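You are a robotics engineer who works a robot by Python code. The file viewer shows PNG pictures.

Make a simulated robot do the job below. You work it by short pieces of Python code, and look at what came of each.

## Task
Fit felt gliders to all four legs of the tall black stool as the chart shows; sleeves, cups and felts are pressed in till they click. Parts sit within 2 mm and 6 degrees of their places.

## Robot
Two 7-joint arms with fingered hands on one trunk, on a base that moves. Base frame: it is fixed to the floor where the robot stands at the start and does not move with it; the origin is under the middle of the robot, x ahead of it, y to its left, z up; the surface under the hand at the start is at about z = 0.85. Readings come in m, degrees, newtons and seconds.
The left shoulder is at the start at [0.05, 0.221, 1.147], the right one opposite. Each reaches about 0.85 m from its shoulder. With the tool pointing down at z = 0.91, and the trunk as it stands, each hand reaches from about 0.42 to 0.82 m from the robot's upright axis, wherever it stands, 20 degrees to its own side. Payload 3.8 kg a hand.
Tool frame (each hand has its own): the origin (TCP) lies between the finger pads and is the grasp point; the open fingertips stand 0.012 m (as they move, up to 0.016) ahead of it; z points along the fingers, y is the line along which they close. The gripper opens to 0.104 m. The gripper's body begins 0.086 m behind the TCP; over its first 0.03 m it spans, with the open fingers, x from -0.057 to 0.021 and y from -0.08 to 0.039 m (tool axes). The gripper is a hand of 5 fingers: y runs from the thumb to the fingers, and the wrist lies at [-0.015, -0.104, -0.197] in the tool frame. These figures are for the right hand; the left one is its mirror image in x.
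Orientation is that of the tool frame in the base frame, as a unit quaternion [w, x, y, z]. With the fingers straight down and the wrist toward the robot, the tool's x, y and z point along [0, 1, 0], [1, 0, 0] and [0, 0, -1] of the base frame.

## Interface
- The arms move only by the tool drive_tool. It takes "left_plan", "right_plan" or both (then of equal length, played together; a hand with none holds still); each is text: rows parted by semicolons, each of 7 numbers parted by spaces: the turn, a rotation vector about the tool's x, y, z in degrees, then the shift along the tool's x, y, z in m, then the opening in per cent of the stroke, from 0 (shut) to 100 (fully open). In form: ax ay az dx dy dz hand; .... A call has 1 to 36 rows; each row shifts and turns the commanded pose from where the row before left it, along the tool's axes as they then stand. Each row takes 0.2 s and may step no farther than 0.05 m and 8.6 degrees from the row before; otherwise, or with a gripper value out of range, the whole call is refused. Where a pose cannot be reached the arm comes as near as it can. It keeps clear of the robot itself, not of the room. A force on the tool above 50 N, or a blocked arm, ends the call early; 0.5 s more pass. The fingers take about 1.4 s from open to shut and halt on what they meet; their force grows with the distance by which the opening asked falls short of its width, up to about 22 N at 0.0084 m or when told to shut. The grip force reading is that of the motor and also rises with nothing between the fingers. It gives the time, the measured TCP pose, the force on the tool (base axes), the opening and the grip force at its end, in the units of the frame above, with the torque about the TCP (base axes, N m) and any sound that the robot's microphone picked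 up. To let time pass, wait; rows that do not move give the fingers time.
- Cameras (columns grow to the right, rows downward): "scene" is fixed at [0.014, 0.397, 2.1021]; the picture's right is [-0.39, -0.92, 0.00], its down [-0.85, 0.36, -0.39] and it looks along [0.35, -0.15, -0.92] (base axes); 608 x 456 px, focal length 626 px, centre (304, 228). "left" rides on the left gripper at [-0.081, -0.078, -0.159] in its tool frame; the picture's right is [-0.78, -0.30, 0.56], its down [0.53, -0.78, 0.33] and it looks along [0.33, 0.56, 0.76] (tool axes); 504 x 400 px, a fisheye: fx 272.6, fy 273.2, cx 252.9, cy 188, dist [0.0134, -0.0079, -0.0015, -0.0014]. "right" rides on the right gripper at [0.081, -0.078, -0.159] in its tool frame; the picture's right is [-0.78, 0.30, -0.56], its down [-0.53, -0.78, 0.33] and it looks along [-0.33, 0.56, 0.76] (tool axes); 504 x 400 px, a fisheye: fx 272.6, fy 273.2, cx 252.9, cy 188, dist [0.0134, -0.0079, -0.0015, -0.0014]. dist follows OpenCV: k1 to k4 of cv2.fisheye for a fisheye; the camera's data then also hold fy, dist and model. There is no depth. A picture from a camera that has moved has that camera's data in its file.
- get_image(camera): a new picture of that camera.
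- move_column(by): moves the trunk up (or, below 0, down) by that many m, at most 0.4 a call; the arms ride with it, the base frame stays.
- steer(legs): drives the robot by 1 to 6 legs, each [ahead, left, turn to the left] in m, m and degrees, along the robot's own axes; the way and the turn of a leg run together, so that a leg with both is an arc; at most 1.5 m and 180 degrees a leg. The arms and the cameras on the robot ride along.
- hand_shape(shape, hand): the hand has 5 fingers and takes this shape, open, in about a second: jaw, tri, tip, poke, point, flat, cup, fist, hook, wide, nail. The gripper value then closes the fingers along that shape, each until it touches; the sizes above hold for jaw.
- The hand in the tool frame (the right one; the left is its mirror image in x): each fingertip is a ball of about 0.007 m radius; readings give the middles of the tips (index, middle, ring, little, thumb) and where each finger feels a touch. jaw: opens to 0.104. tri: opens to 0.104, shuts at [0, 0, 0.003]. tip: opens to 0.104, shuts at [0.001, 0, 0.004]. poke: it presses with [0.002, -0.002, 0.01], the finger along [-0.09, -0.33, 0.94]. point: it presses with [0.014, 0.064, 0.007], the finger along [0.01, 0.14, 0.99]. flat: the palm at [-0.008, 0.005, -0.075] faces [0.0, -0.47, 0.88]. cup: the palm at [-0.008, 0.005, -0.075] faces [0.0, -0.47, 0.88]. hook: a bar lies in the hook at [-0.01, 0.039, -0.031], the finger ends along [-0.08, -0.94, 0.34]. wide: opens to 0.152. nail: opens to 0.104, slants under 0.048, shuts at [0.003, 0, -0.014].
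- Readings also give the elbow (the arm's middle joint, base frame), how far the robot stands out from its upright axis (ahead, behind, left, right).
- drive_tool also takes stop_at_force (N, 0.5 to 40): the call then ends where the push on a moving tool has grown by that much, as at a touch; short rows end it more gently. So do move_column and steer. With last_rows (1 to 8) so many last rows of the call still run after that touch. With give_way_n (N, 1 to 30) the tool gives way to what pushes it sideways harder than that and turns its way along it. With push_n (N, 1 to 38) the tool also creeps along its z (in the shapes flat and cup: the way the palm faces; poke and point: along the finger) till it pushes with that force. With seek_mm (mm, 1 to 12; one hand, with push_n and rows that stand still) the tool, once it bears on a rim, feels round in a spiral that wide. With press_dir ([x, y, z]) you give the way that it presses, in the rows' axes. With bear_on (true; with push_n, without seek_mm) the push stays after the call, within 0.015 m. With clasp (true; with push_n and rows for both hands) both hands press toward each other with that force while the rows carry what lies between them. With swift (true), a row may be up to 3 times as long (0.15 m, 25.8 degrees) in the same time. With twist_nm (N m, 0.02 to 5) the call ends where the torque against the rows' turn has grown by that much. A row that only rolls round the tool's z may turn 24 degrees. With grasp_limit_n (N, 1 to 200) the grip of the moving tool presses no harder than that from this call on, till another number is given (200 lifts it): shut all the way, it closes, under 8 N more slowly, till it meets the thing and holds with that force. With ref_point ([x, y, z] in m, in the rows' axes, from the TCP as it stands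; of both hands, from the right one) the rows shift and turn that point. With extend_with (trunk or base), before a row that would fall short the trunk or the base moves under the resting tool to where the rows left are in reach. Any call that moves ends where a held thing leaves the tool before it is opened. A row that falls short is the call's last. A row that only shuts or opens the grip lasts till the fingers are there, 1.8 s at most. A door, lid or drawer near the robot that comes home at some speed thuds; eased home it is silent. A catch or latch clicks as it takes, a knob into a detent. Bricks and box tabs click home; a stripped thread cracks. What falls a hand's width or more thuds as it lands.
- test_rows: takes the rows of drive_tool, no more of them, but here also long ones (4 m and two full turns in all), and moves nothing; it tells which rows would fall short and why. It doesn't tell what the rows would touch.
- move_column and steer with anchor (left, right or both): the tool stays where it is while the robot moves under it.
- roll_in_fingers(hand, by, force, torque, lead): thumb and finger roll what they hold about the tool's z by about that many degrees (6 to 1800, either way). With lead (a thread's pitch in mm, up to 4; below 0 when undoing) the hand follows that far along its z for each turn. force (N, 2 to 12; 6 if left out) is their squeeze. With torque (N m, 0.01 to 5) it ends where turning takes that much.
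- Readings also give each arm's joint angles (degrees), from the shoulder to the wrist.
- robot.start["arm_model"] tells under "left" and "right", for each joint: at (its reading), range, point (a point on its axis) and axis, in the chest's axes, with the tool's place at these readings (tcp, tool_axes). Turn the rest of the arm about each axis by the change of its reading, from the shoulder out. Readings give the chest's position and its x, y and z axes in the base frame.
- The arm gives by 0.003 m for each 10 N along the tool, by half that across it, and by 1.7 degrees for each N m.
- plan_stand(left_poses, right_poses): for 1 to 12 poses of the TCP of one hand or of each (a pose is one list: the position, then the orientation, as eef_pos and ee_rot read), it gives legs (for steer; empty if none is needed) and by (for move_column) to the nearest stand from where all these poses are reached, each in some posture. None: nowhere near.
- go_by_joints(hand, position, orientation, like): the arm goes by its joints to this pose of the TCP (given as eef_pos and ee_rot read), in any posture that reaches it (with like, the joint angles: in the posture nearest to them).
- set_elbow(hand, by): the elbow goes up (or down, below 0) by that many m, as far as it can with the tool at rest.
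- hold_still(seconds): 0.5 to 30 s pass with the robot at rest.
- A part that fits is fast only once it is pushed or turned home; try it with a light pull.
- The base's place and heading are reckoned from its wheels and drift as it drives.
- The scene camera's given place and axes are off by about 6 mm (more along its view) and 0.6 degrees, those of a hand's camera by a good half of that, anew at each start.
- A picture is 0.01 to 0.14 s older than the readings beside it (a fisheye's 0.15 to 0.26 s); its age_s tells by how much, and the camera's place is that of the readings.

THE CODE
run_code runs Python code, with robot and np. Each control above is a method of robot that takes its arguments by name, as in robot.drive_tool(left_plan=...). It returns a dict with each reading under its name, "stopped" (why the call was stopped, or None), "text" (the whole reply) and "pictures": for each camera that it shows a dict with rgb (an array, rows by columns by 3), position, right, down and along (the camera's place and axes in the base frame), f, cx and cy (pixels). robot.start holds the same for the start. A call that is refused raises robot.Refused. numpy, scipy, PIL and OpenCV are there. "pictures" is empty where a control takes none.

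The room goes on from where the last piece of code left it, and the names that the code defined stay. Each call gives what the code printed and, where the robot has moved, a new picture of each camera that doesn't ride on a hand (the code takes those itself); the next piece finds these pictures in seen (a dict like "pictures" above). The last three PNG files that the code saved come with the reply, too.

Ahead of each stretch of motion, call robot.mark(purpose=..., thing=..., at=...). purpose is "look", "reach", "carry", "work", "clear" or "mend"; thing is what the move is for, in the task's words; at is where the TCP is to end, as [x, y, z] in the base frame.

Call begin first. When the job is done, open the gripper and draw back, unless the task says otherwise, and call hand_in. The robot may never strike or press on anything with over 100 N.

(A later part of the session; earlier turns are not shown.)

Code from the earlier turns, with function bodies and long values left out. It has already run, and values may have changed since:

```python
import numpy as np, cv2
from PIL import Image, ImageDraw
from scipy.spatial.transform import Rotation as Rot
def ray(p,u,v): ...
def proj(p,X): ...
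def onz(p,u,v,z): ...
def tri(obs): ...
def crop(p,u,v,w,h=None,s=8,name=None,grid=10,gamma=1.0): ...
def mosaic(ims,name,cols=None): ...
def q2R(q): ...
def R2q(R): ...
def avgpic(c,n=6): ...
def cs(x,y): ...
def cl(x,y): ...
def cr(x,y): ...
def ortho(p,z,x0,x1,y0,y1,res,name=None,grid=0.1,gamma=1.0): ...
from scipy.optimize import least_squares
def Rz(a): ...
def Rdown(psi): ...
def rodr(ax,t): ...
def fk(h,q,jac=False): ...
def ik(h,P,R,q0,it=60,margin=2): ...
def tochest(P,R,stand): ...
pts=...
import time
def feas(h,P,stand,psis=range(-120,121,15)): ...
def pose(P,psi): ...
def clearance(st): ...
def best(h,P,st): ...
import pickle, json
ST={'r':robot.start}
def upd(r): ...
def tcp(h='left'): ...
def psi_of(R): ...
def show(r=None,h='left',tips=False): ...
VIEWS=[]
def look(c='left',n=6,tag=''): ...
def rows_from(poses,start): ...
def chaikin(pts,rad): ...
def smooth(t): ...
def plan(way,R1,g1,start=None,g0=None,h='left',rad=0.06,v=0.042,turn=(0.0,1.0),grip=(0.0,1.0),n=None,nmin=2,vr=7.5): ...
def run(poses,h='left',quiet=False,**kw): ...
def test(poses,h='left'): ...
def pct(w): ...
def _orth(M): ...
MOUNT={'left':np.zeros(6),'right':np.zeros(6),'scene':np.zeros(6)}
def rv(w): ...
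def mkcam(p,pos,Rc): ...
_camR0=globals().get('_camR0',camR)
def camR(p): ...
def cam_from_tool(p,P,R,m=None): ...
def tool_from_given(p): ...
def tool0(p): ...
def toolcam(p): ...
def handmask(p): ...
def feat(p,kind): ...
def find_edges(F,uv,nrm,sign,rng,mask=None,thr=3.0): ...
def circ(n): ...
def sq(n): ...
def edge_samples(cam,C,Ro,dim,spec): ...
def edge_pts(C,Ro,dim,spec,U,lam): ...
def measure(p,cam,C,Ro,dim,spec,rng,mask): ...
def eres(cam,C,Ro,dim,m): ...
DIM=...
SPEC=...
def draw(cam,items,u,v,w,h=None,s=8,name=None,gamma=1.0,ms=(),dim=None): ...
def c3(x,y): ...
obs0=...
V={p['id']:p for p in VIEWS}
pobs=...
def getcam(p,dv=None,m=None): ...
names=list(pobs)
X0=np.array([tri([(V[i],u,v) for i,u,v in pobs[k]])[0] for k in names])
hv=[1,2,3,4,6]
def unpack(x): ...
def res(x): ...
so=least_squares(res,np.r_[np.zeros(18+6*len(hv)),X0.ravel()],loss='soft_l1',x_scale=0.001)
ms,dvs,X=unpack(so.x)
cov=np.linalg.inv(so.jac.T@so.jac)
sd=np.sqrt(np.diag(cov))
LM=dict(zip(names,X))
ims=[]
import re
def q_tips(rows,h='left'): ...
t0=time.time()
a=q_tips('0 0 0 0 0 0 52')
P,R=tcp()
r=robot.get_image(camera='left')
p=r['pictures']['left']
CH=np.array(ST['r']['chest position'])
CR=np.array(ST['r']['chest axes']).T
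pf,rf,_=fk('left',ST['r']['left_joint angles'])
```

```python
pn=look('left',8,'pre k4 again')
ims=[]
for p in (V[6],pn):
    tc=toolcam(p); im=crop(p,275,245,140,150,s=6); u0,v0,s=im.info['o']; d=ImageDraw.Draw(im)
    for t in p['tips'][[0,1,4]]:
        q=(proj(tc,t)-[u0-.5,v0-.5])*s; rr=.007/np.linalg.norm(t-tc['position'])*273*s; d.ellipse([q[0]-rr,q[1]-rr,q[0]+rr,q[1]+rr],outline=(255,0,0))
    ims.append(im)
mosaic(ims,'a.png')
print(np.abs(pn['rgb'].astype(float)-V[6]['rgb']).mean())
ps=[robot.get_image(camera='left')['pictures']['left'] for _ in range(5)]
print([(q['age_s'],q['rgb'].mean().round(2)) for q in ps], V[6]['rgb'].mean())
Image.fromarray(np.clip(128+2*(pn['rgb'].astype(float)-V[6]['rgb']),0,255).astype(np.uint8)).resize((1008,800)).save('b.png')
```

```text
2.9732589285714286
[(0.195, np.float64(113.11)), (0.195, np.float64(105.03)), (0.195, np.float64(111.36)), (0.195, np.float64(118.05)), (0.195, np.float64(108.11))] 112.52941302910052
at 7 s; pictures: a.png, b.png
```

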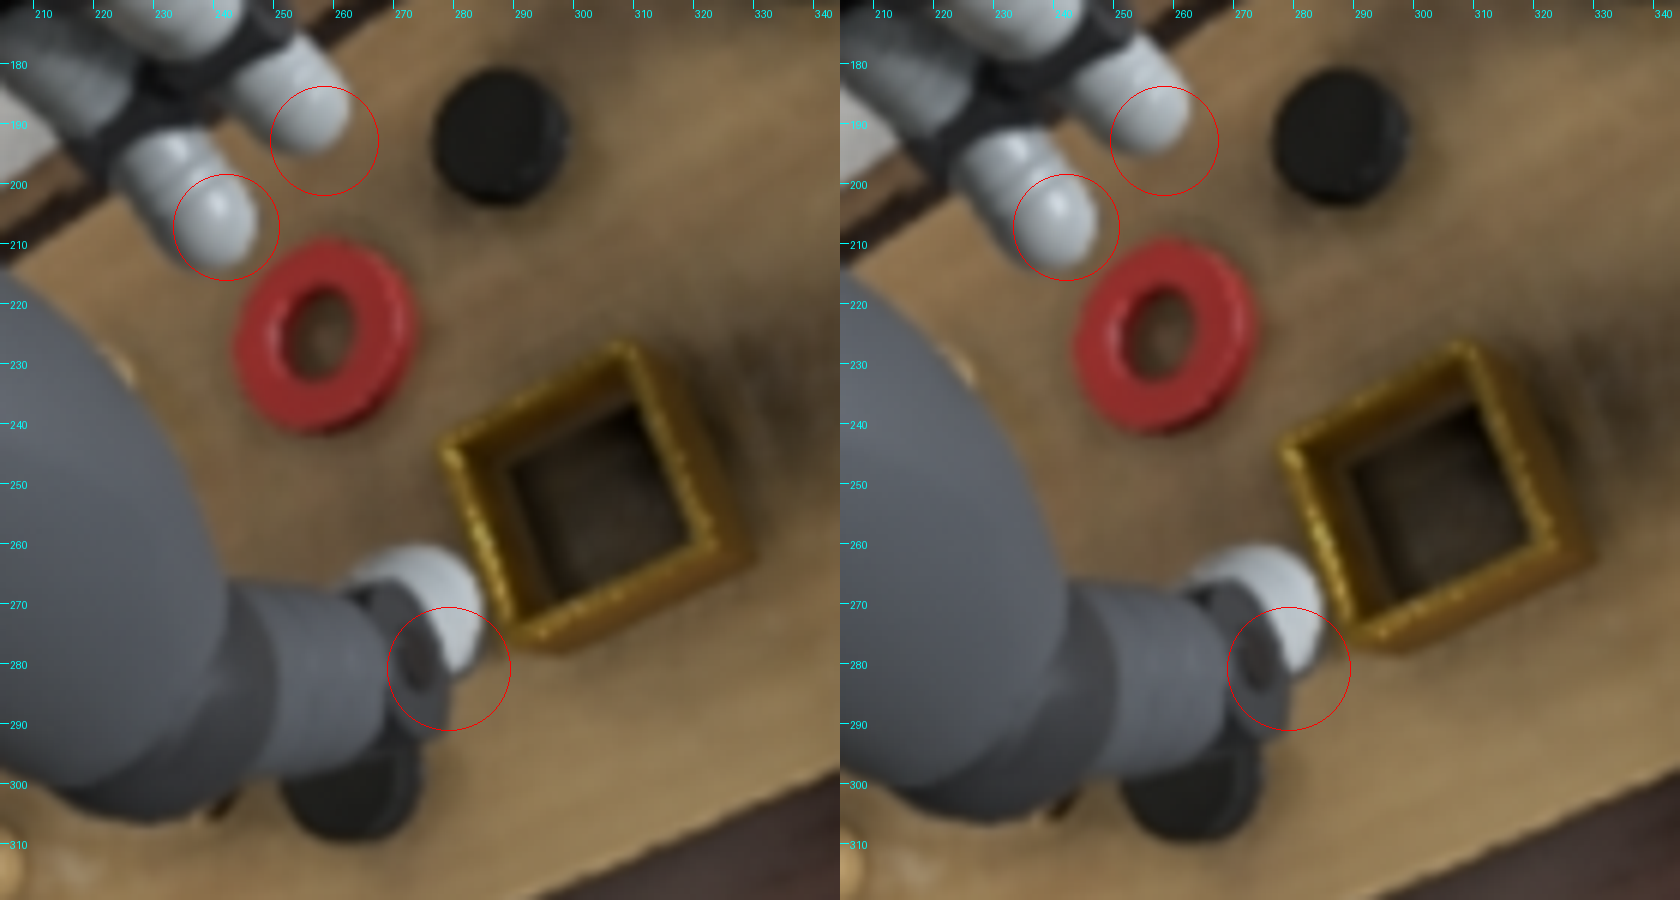

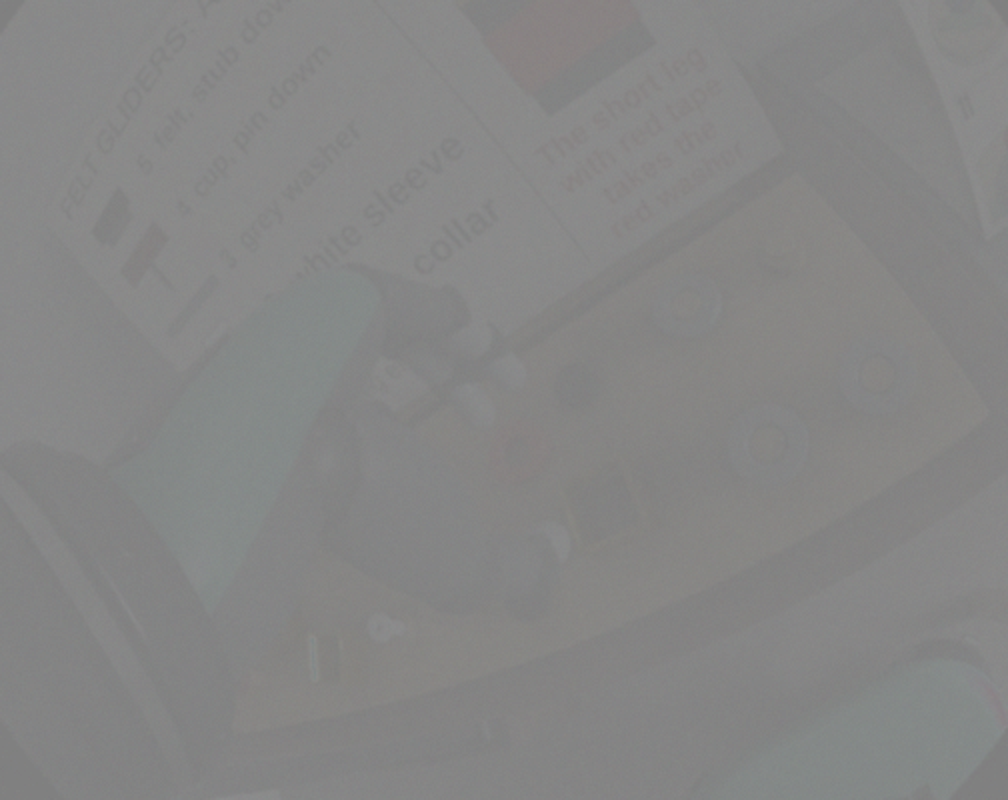

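```python
VIEWS.pop()
lib6=r'''
from scipy.sparse import lil_matrix
def getcam(p,dv=None,m=None):
    c=p['cam']; m=MOUNT[c] if m is None else m
    if c=='scene': return mkcam(p,np.array(p['position'])+m[:3],rv(m[3:])@_camR0(p))
    dv=p.get('dv',np.zeros(6)) if dv is None else dv
    if 'T0' not in p: p['T0']=tool0(p)
    P,R=p['T0']; return cam_from_tool(p,P+dv[:3],rv(dv[3:])@R,m)
def objpose(o,x=None,Z=None):
    x=o['x'] if x is None else x; Z=ZC if Z is None else Z
    return np.array([x[0],x[1],Z[o['z']]]),Rz(np.degrees(x[2]))
def seen_in(o,p): return o.get('from',0)<=p['id']<o.get('to',1e9) and p['id'] not in o.get('skip',())
def collect(views,rng,objs=None):
    MS=[]
    for p in views:
        cam=getcam(p)
        if 'mask' not in p: p['mask']=handmask(p)
        for k,o in OBJ.items():
            if objs and k not in objs: continue
            if not seen_in(o,p): continue
            C,Ro=objpose(o); d=(C-cam['position']); 
            if (d@camR(cam))[2]/np.linalg.norm(d)<0.55 or -d[2]/np.linalg.norm(d)<0.45: continue
            for sp in SPEC[o['k']]:
                m=measure(p,cam,C,Ro,DIM,sp,rng,p['mask'])
                if m and m['frac']>0.45: m['v']=p['id']; m['o']=k; MS.append(m)
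    return MS
def bundle(views,MS,pobs=None,free_dims=None,free_mount=True,sig=0.35,verbose=True,dvs=(.0007,.0015)):
    idx={}; x0=[]
    def add(key,v): v=np.atleast_1d(v); idx[key]=slice(len(x0),len(x0)+len(v)); x0.extend(v)
    cams=sorted({p['cam'] for p in views}); vv={p['id']:p for p in views}
    if free_mount:
        for c in cams: add(('m',c),MOUNT[c])
    for p in views:
        if p['cam']!='scene': add(('v',p['id']),p.get('dv',np.zeros(6)))
    on=sorted({m['o'] for m in MS})
    for k in on: add(('o',k),OBJ[k]['x'])
    for z in sorted({OBJ[k]['z'] for k in on}): add(('z',z),ZC[z])
    dk=sorted({k for m in MS for k in m['spec'][1:4] if k}) if free_dims is None else free_dims
    for k in dk: add(('d',k),DIM[k])
    pobs=pobs or {}
    for k in pobs: add(('p',k),LM[k])
    x0=np.array(x0); blocks=[]
    def cam_of(x,i):
        p=vv[i]; return getcam(p,x[idx[('v',i)]] if ('v',i) in idx else None,x[idx[('m',p['cam'])]] if free_mount else None)
    def f_edge(m):
        def f(x,cams):
            o=OBJ[m['o']]; C,Ro=objpose(o,x[idx[('o',m['o'])]],{o['z']:x[idx[('z',o['z'])]][0]})
            dim={k:(x[idx[('d',k)]][0] if ('d',k) in idx else DIM[k]) for k in m['spec'][1:4] if k}
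            return eres(cams(m['v']),C,Ro,dim,m)/(sig*max(1,np.sqrt(len(m['U'])/8)))
        return f
    for m in MS:
        p=vv[m['v']]; keys=[('m',p['cam']),('v',p['id']),('o',m['o']),('z',OBJ[m['o']]['z'])]+[('d',k) for k in m['spec'][1:4] if k]
        blocks.append((f_edge(m),keys,1.0/max(1,np.sqrt(len(m['U'])/8))))
    for k,ob in pobs.items():
        for i,u,v in ob:
            if i in vv: blocks.append(((lambda x,cams,k=k,i=i,u=u,v=v:(proj(cams(i),x[idx[('p',k)]])-[u,v])/0.45),[('m',vv[i]['cam']),('v',i),('p',k)],1.5))
    for key in idx:
        if key[0]=='m': s=np.array([.003]*3+[.006]*3 if key[1]!='scene' else [.007]*3+[.01]*3); c=0
        elif key[0]=='v': s=np.array([dvs[0]]*3+[dvs[1]]*3); c=0
        elif key[0]=='d': s=.002; c=DIM0[key[1]]
        elif key[0]=='o': s=np.array([.05,.05,.3]); c=x0[idx[key]].copy()
        elif key[0]=='z': s=ZP.get(key[1],(0,.03))[1]; c=ZP.get(key[1],(x0[idx[key]].copy(),))[0]
        else: s=.05; c=x0[idx[key]].copy()
        blocks.append(((lambda x,cams,key=key,s=s,c=c:(x[idx[key]]-c)/s),[key],1e9))
    x=x0.copy(); n=len(x)
    for it in range(4):
        base={i:cam_of(x,i) for i in vv}; pert={}
        H=np.zeros((n,n)); g=np.zeros(n); allr=[]
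        for f,keys,hub in blocks:
            r=f(x,base.get); cols=[(k,j) for k in keys if k in idx for j in range(idx[k].start,idx[k].stop)]; J=np.zeros((len(r),len(cols)))
            for a,(k,j) in enumerate(cols):
                xx=x.copy(); xx[j]+=1e-6
                def cm(i,k=k,j=j,xx=xx):
                    if k[0] not in 'mv': return base[i]
                    if (i,j) not in pert: pert[(i,j)]=cam_of(xx,i)
                    return pert[(i,j)]
                J[:,a]=(f(xx,cm)-r)/1e-6
            w=1/(1+(r/hub/1.5)**2); jj=[j for _,j in cols]
            H[np.ix_(jj,jj)]+=J.T@(J*w[:,None]); g[jj]+=J.T@(w*r)
            if hub<=1: allr+=list(r/hub*sig)
        x=x-np.linalg.solve(H,g)
    sd=np.sqrt(np.diag(np.linalg.inv(H)))
    for key,sl in idx.items():
        t,k=key; v=x[sl].copy()
        if t=='m': MOUNT[k]=v
        elif t=='v': vv[k]['dv']=v
        elif t=='o': OBJ[k]['x']=v
        elif t=='z': ZC[k]=v[0]
        elif t=='d': DIM[k]=v[0]
        elif t=='p': LM[k]=v
        if verbose and t=='m': print(k,(v[:3]*1000).round(2),np.degrees(v[3:]).round(3),'sd',(sd[sl][:3]*1000).round(2),np.degrees(sd[sl][3:]).round(3))
    if verbose: print('median px',np.median(np.abs(allr)).round(3),len(allr)); print({k:round(v,4) for k,v in ZC.items()}); print({k:round(v*1000,2) for k,v in DIM.items()})
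def overlay(p,MS,u,v,w,h,s,name=None,gamma=1.0):
    return draw(getcam(p),[(*objpose(o),SPEC[o['k']]) for o in OBJ.values() if seen_in(o,p)],u,v,w,h,s,name,gamma,[m for m in MS if m['v']==p['id']])
'''
open('lib6.py','w').write(lib6); exec(lib6)
DIM0=dict(DIM); ZP={}
ZC=dict(k=.884,f=.8747,w=.8785,r=.8703,s=.8877,c=.890)
OBJ={}
for k in ['sl1','sl2','sl3','sl4','red','f1','f2','f3','f4','w1','w2','w3','c1','c2','c3','c4']:
    OBJ[k]=dict(k=k[0],z=k[0],x=np.array([LM[k][0],LM[k][1],0.]))
sc=getcam(V[0])
for k,cn in dict(k1=[(472,379),(574,376),(576,469),(473,470)],k2=[(422,573),(507,533),(553,610),(468,654)],k3=[(626,594),(725,587),(738,680),(638,688)],k4=[(1139,417),(1231,396),(1267,479),(1172,503)]).items():
    W=np.array([onz(sc,*cs(*c),.884) for c in cn]); e=(W[0]-W[3]+W[1]-W[2])
    OBJ[k]=dict(k='k',z='k',x=np.r_[W.mean(0)[:2],np.arctan2(e[1],e[0])]); print(k,OBJ[k]['x'],np.linalg.norm(e)/2)
OBJ['w3']['skip']=(2,)
pk_obs={k:pobs[k] for k in ['tray','tray2','chBL','chTL','chBR','line','tab','A']}
vs=[V[i] for i in (0,1,2,3,4,6)]
t0=time.time()
for rng in (3,2,1.5):
    MS=collect(vs,rng); bundle(vs,MS,pk_obs,verbose=rng<2)
print(time.time()-t0)
for k,o in OBJ.items(): print(k,o['x'][:2],np.degrees(o['x'][2]).round(1))
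for p in vs[1:]: print(p['id'],p['dv'][:3]*1000,np.degrees(p['dv'][3:]))
overlay(V[6],MS,320,230,340,240,5,'a.png'); overlay(V[1],MS,395,105,220,160,7,'b.png'); overlay(V[2],MS,120,205,240,290,5,'c.png')
```

```text
k1 [ 0.5769  0.1379 -0.3966] 0.03745168119837899
k2 [0.5201 0.1767 0.0805] 0.035015180854121745
k3 [ 0.4768  0.1203 -0.3054] 0.036430117596439104
k4 [ 0.4698 -0.0841 -0.1234] 0.035647486558509626
left [ 3.33 -0.18 -1.76] [-0.244 -0.174 -0.154] sd [2.06 2.08 2.05] [0.134 0.095 0.122]
right [-2.79  0.32  2.3 ] [0.001 0.195 0.199] sd [2.09 2.11 2.05] [0.171 0.122 0.137]
scene [-4.31 -3.16  2.87] [-0.233 -0.344 -0.24 ] sd [3.96 3.73 3.2 ] [0.149 0.184 0.127]
median px 0.16 3744
{'k': np.float64(0.8807), 'f': np.float64(0.8759), 'w': np.float64(0.8793), 'r': np.float64(0.8713), 's': np.float64(0.8882), 'c': np.float64(0.8906)}
{'ka': np.float64(18.14), 'kb': 15.0, 'kh': np.float64(15.33), 'fr': np.float64(11.91), 'fh': np.float64(6.25), 'wr': np.float64(17.44), 'wi': 8.8, 'wh': np.float64(0.58), 'rh': np.float64(5.18), 'sr': np.float64(8.21), 'sh': np.float64(3.0), 'si': np.float64(2.18), 'cr': np.float64(14.67), 'ch': np.float64(8.0), 'ci': np.float64(9.68), 'ta': 14.2, 'th': 20.0, 'tr': 5.0}
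4.334688901901245
sl1 [0.5552 0.0537] 0.9
sl2 [ 0.5483 -0.002 ] -0.5
sl3 [0.4755 0.0636] 0.8
sl4 [0.4685 0.0078] -0.9
red [ 0.5262 -0.0519] 1.3
f1 [0.5548 0.0953] -0.2
f2 [0.5108 0.0384] 0.0
f3 [ 0.4532 -0.0238] 0.8
f4 [ 0.5339 -0.0995] -0.8
w1 [ 0.5269 -0.169 ] 0.8
w2 [ 0.4476 -0.1591] 2.8
w3 [ 0.4404 -0.2147] 1.9
c1 [0.5829 0.2766] 4.2
c2 [0.5762 0.2207] -3.1
c3 [0.5033 0.2864] 1.1
c4 [0.4966 0.2306] 13.6
k1 [0.5777 0.1395] -21.2
k2 [0.5208 0.1769] 4.3
k3 [0.4772 0.1215] -18.2
k4 [ 0.4687 -0.0834] -7.1
1 [-0.2099  0.1423 -0.0496] [-0.0458 -0.0107 -0.0224]
2 [-0.0516 -0.5534 -0.6869] [-0.0247  0.0017 -0.0098]
3 [ 0.2364 -0.3014  0.1169] [-0.0061 -0.025   0.0199]
4 [0.0687 0.4022 0.561 ] [ 0.0406 -0.0034  0.0001]
6 [0.0003 0.3424 0.0286] [0.0336 0.0185 0.0084]
at 7 s; pictures: a.png, b.png, c.png
```

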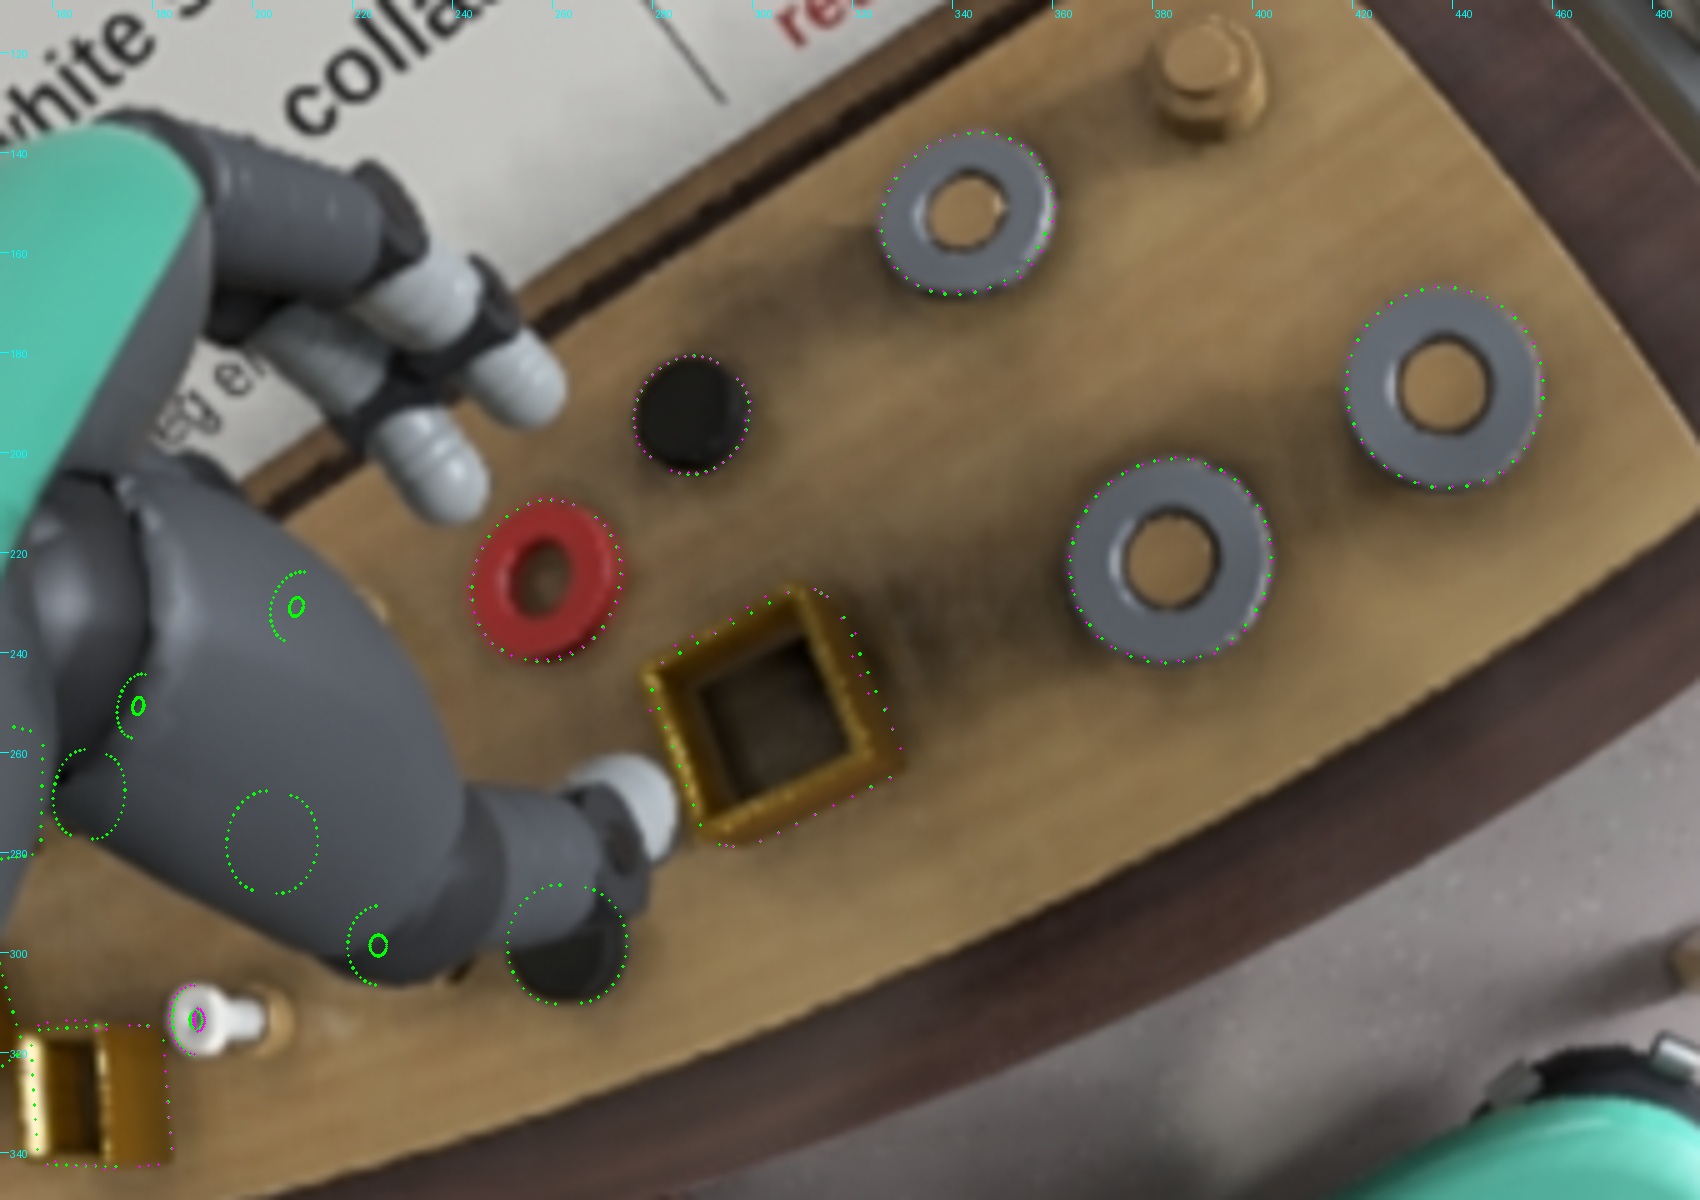

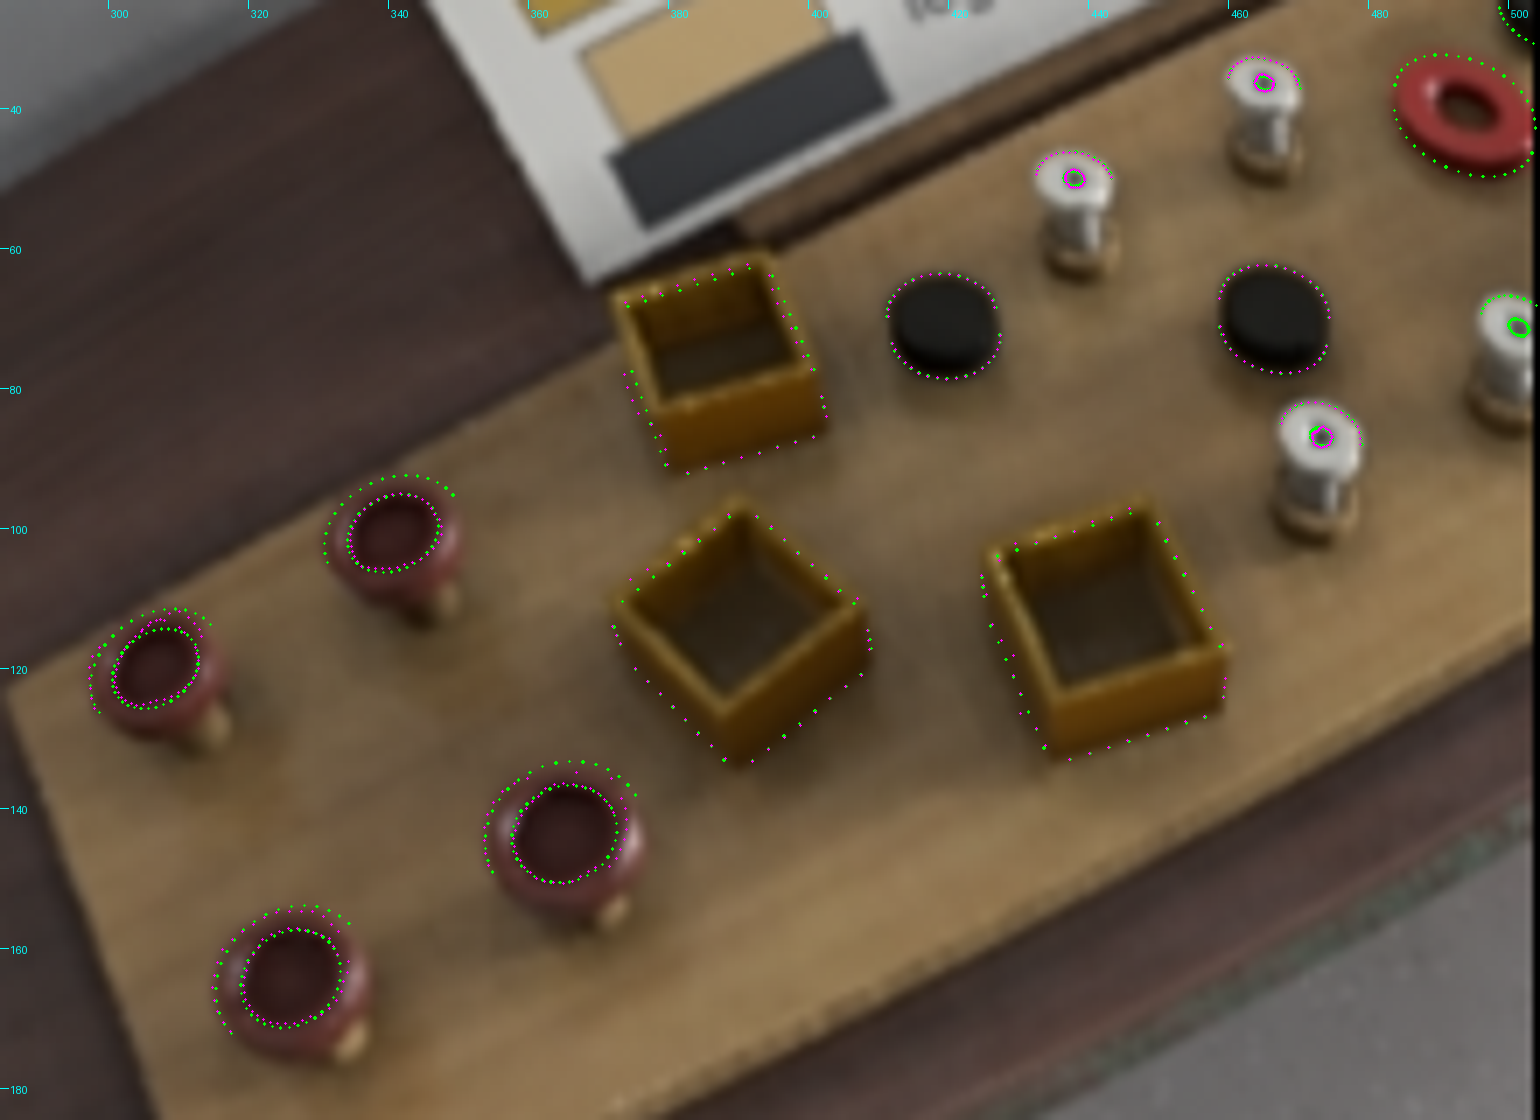

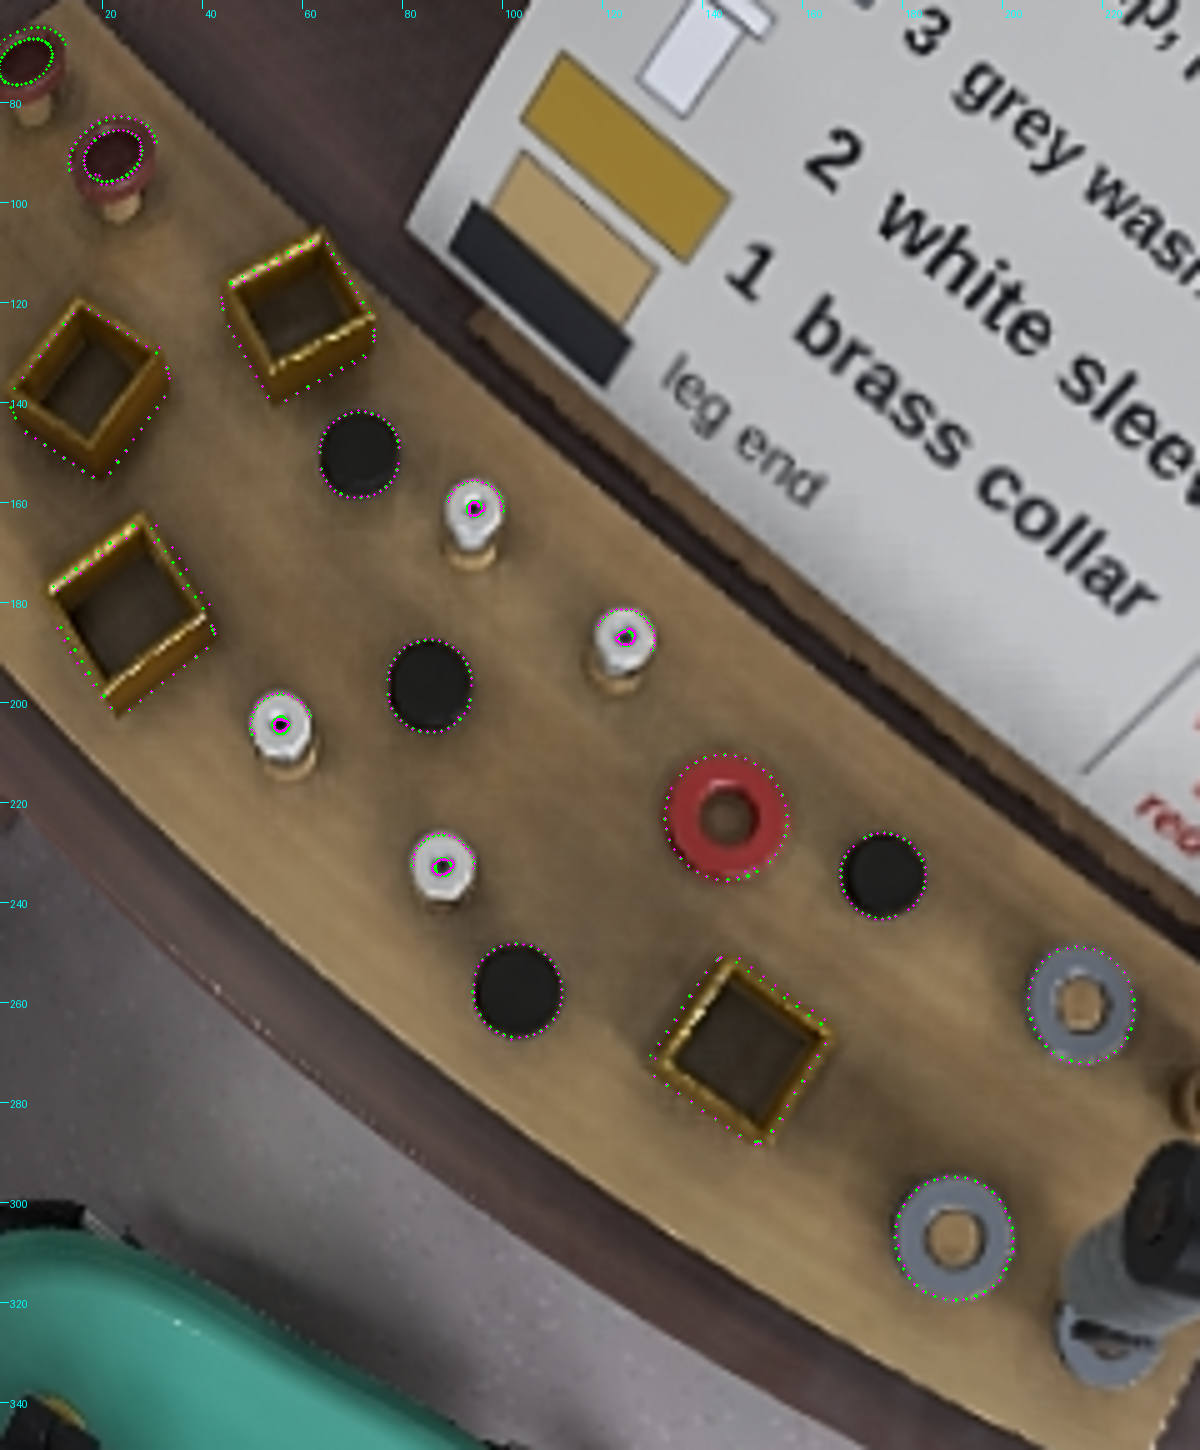

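```python
def cmdpose(h='left'):
    g=ST.get('g_'+h,100); z=lambda s:q_tips(s+' %.1f'%g,h)
    a=z('0 0 0 0 0 0'); P=(a+z('0 0 180 0 0 0')+z('180 0 0 0 0 0')+z('0 180 0 0 0 0')).mean(0)/4
    ex=(z('0 0 0 0.9 0 0')-a).mean(0)/0.9; ey=(z('0 0 0 0 0.9 0')-a).mean(0)/0.9
    return P,_orth(np.array([ex,ey,np.cross(ex,ey)]).T),(np.linalg.norm(ex),np.linalg.norm(ey))
t0=time.time(); Pc,Rc,nn=cmdpose(); print(Pc,psi_of(Rc),Rc[:,2],nn,time.time()-t0)
print(robot.test_rows(left_plan='0 0 0 0.9 0 0 52')['text'])
```

```text
[ 0.4685 -0.0834  0.948 ] -5.981515001888897 [ 0.0043 -0.0018 -1.    ] (np.float64(1.0001360895052553), np.float64(1.000098760555275)) 1.9969995021820068
left hand would fall short: row 1 (row 1: the arm is stretched; short by 0.176 m and 0.0 degrees; no clear posture reaches the last pose from here; it does with the base 0.141 m ahead and 0.141 to the left; with extend_with the robot looks for a place from which the rows are in reach)
left fingertips at the last pose, as now bent (base frame): [[0.596, 0.799, 0.943], [0.596, 0.817, 0.943], [0.558, 0.837, 1.002], [0.558, 0.85, 1.009], [0.529, 0.815, 0.943]]
at 7 s; pictures: scene
```

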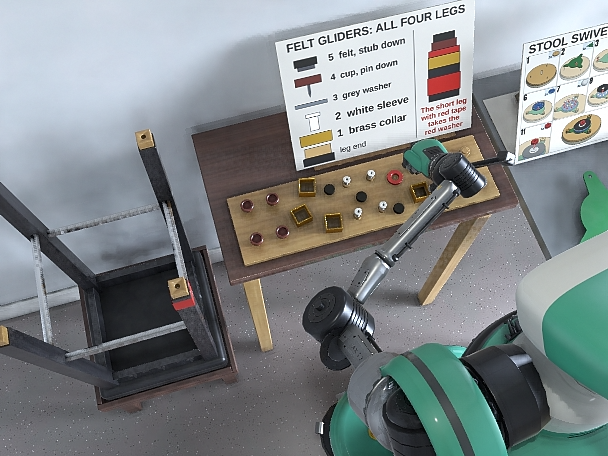

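```python
lib7=r'''
CMD={}
def cmdpose(h='left'):
    g=ST.get('g_'+h,100); z=lambda s:q_tips(s+' %.1f'%g,h)
    a=z('0 0 0 0 0 0'); P=(a+z('0 0 180 0 0 0')+z('180 0 0 0 0 0')+z('0 180 0 0 0 0')).mean(0)/4
    ex=(z('0 0 0 0.6 0 0')-a).mean(0)/0.6; ey=(z('0 0 0 0 0.6 0')-a).mean(0)/0.6
    return P,_orth(np.array([ex,ey,np.cross(ex,ey)]).T)
def sync(h='left',say=True):
    P,R=cmdpose(h)
    if say and h in CMD: print('   sync d',((P-CMD[h][0])*1000).round(2),np.degrees(Rot.from_matrix(R@CMD[h][1].T).as_rotvec()).round(2))
    CMD[h]=(P,R); return P,R
_plan0=globals().get('_plan0',plan)
def plan(way,R1,g1,start=None,h='left',**kw): return _plan0(way,R1,g1,start=start or CMD[h],h=h,**kw)
def run(poses,h='left',quiet=False,**kw):
    r=upd(robot.drive_tool(**{h+'_plan':rows_from(poses,CMD[h])},**kw)); ST['g_'+h]=poses[-1][2]
    CMD[h]=(poses[-1][0].copy(),poses[-1][1].copy())
    if not quiet: show(h=h)
    sync(h,say=not quiet)
    return r
def test(poses,h='left'):
    t=robot.test_rows(**{h+'_plan':rows_from(poses,CMD[h])})['text']; return t.split('\n')[0]
def still(g=None,n=1,h='left'):
    P,R=CMD[h]; return [(P,R,ST['g_'+h] if g is None else g)]*n
_look0=globals().get('_look0',look)
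def look(c='left',n=6,tag=''):
    p=_look0(c,n,tag)
    if c in CMD: p['cmd']=(CMD[c][0].copy(),CMD[c][1].copy())
    p['q']=ST['r'].get(c+'_joint angles'); return p
def tipsov(p,u=262,v=240,w=140,h=150,s=7,name=None,gamma=1.0,items=(),ms=()):
    tc=toolcam(p); im=draw(tc,items,u,v,w,h,s,None,gamma,ms); u0,v0,s=im.info['o']; d=ImageDraw.Draw(im)
    for t in p['tips'][[0,1,4]]:
        q=(proj(tc,t)-[u0-.5,v0-.5])*s; rr=.007/np.linalg.norm(t-tc['position'])*273*s; d.ellipse([q[0]-rr,q[1]-rr,q[0]+rr,q[1]+rr],outline=(255,0,0))
    if name: im.save(name)
    return im
'''
open('lib7.py','w').write(lib7); exec(lib7)
CMD['left']=(Pc,Rc); V[6]['cmd']=(Pc,Rc)
pl=plan([[0.4687,-0.0834,0.882]],Rdown(-7.1),pct(0.054),v=0.02); print(len(pl),test(pl))
run(pl); show(tips=True)
p=look('left',6,'at k4'); tipsov(p,name='a.png'); print((tool_from_given(p)[0]-p['cmd'][0])*1000,(p['P']-p['cmd'][0])*1000)
```

```text
6 every row is in reach
t 8.0 P [ 0.4686 -0.0831  0.8816] psi -6.97 z [0.0002 0.0028] F [0.6, -0.7, -1.5] T [0.0, 0.0, 0.02] w 0.0536 g 0.0 stop None
    q [41.4, 8.3, -66.2, 89.1, 7.4, -78.8, 59.6] elb [0.2187, 0.2362, 1.0531]
     left joints allow a turn about the tool's z of [130.0, -60.0]
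   sync d [ 0.   -0.05 -0.  ] [-0. -0. -0.]
t 8.0 P [ 0.4686 -0.0831  0.8816] psi -6.97 z [0.0002 0.0028] F [0.6, -0.7, -1.5] T [0.0, 0.0, 0.02] w 0.0536 g 0.0 stop None
    q [41.4, 8.3, -66.2, 89.1, 7.4, -78.8, 59.6] elb [0.2187, 0.2362, 1.0531]
     left joints allow a turn about the tool's z of [130.0, -60.0]
    tips [[-0.0092, 0.0336, 0.004], [0.0089, 0.0343, 0.0035], [0.0252, -0.0073, -0.0547], [0.0375, -0.0079, -0.0621], [0.0, -0.0351, 0.0029]]
[ 0.1913  1.1269 -1.7298] [-0.1   0.35 -0.4 ]
at 8 s; pictures: scene, a.png
```

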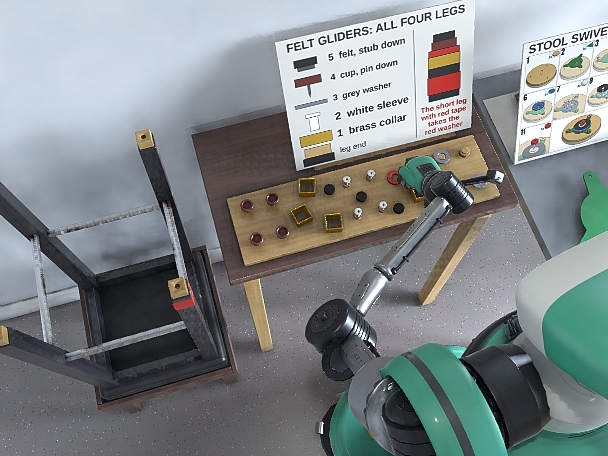

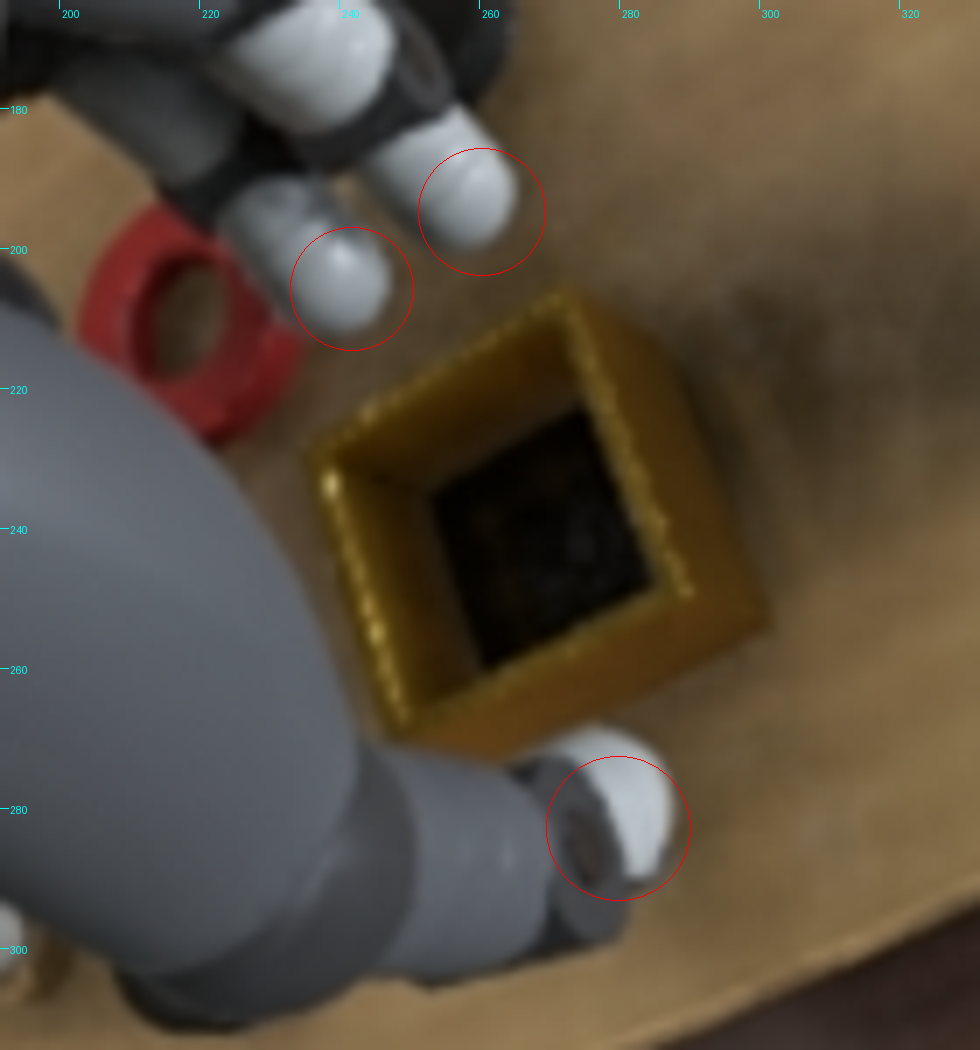

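```python
run(still(0)); print(ST['r']['left_fingertips'])
p=look('left',6,'grip k4'); tipsov(p,name='a.png'); print((tool_from_given(p)[0]-p['cmd'][0])*1000,(p['P']-p['cmd'][0])*1000)
sc=getcam(V[0]); 
for z in (.995,.998,1.001): print(onz(sc,177,285.6,z),onz(sc,143,136.3,z+.003))
for uv in [(167.2,280.2),(182.8,276.2),(185.8,290.4),(170.2,294.2)]: print(onz(sc,*uv,.998))
```

```text
t 9.7 P [ 0.4686 -0.083   0.8818] psi -6.97 z [0.003  0.0027] F [-0.3, 0.0, -0.3] T [0.02, -0.04, -0.02] w 0.0292 g 21.9 stop None
    q [41.4, 8.3, -66.2, 89.2, 7.4, -78.8, 59.6] elb [0.2168, 0.2364, 1.0532]
     left_mean force [-0.15, -0.12, 0.31]
     left_touch [[-0.0084, 0.0154, 0.0036], [0.0099, 0.0157, 0.0029], None, None, [-0.0002, -0.021, 0.0034]]
     right_mean force [0.04, -0.02, 0.1]
     left joints allow a turn about the tool's z of [130.0, -60.0]
   sync d [0.1 0.1 0. ] [ 0.  0. -0.]
[[-0.0095, 0.0203, 0.0037], [0.0091, 0.0201, 0.0028], [0.0253, -0.0075, -0.0605], [0.036, -0.0082, -0.0656], [-0.0003, -0.0244, 0.0031]]
[ 0.1201  1.0842 -1.5329] [-0.2   0.35 -0.2 ]
[0.431  0.4657 0.995 ] [0.7612 0.4251 0.998 ]
[0.4298 0.4655 0.998 ] [0.7592 0.425  1.001 ]
[0.4287 0.4653 1.001 ] [0.7571 0.4249 1.004 ]
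[0.447  0.4787 0.998 ]
[0.4429 0.4496 0.998 ]
[0.4146 0.4536 0.998 ]
[0.4191 0.4823 0.998 ]
at 10 s; pictures: scene, a.png
```

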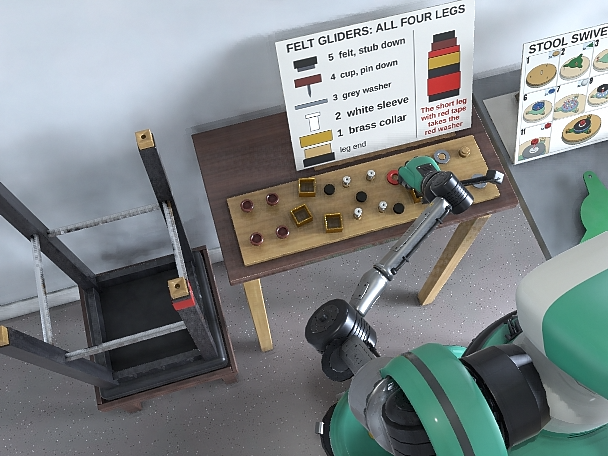

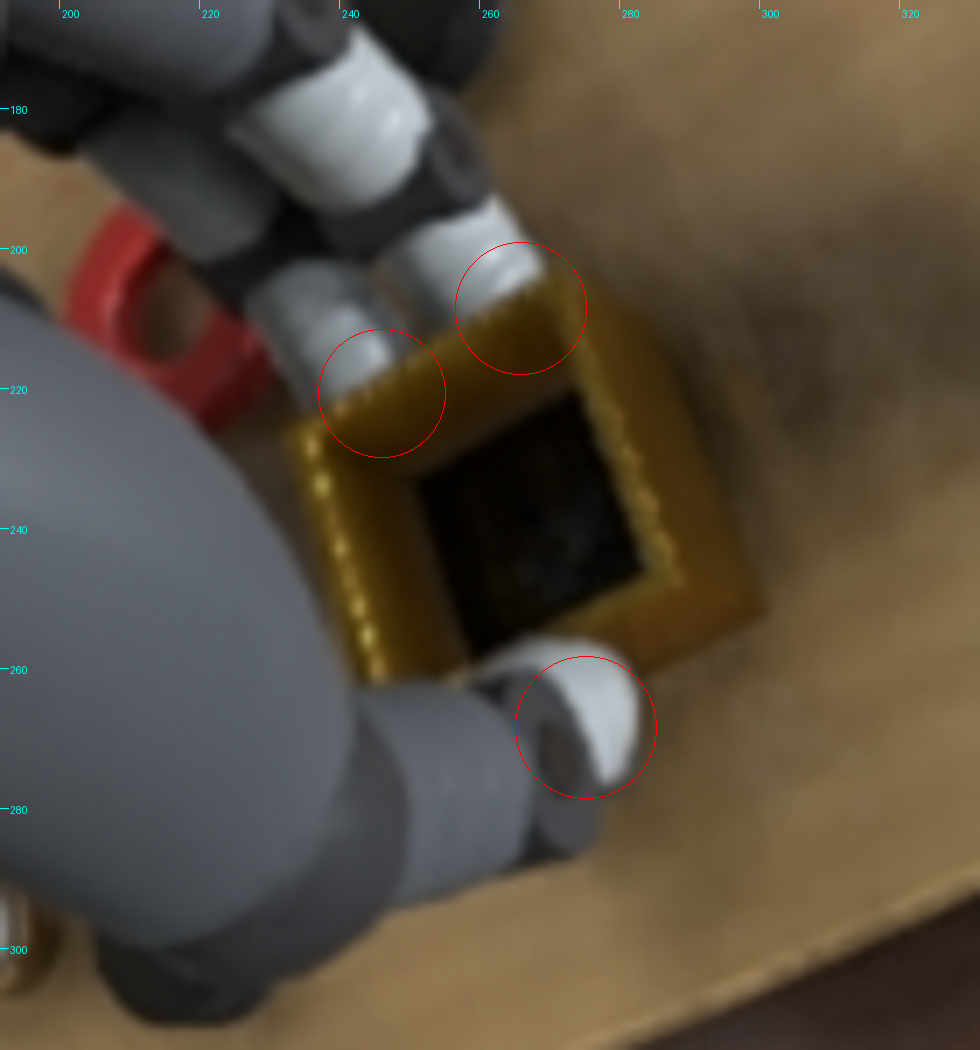

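```python
OBJ['k4']['to']=VIEWS[-2]['id']
robot.mark(purpose='carry',thing='brass collar',at=[0.430,0.465,0.997])
pl=plan([[0.4687,-0.0834,0.98],[0.45,0.22,1.075],[0.428,0.465,1.062]],Rdown(-8),0,rad=[0.07,0.12]); pl+=[pl[-1]]
t=test(pl); print(len(pl),t)
if t.startswith('every'):
    run(pl); print(ST['r']['left_fingertips'])
    p=look('left',8,'over B'); tipsov(p,275,245,150,150,name='a.png'); print((tool_from_given(p)[0]-p['cmd'][0])*1000,(p['P']-p['cmd'][0])*1000)
    Image.fromarray(p['rgb']).resize((1512,1200),Image.BICUBIC).save('b.png')
```

```text
19 every row is in reach
t 14.0 P [0.4281 0.4654 1.06  ] psi -8.03 z [ 0.0013 -0.0015] F [0.7, 0.5, -0.3] T [0.01, -0.01, -0.02] w 0.0285 g 22.1 stop None
    q [-15.4, 65.1, 31.7, 108.5, 72.6, -71.6, -3.4] elb [0.0099, 0.491, 1.1609]
     left_touch [[-0.009, 0.0153, 0.0041], [0.0089, 0.0164, 0.0042], None, None, [0.0003, -0.0201, 0.0031]]
     left joints allow a turn about the tool's z of [160.0, -90.0]
   sync d [0.   0.15 0.  ] [0. 0. 0.]
[[-0.0095, 0.0203, 0.0037], [0.009, 0.0202, 0.0039], [0.0255, -0.0048, -0.0659], [0.0371, -0.0042, -0.0703], [-0.0003, -0.0244, 0.0031]]
[-0.9393  0.7506 -3.2866] [ 0.1   0.25 -2.  ]
at 14 s; pictures: scene, a.png, b.png
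```

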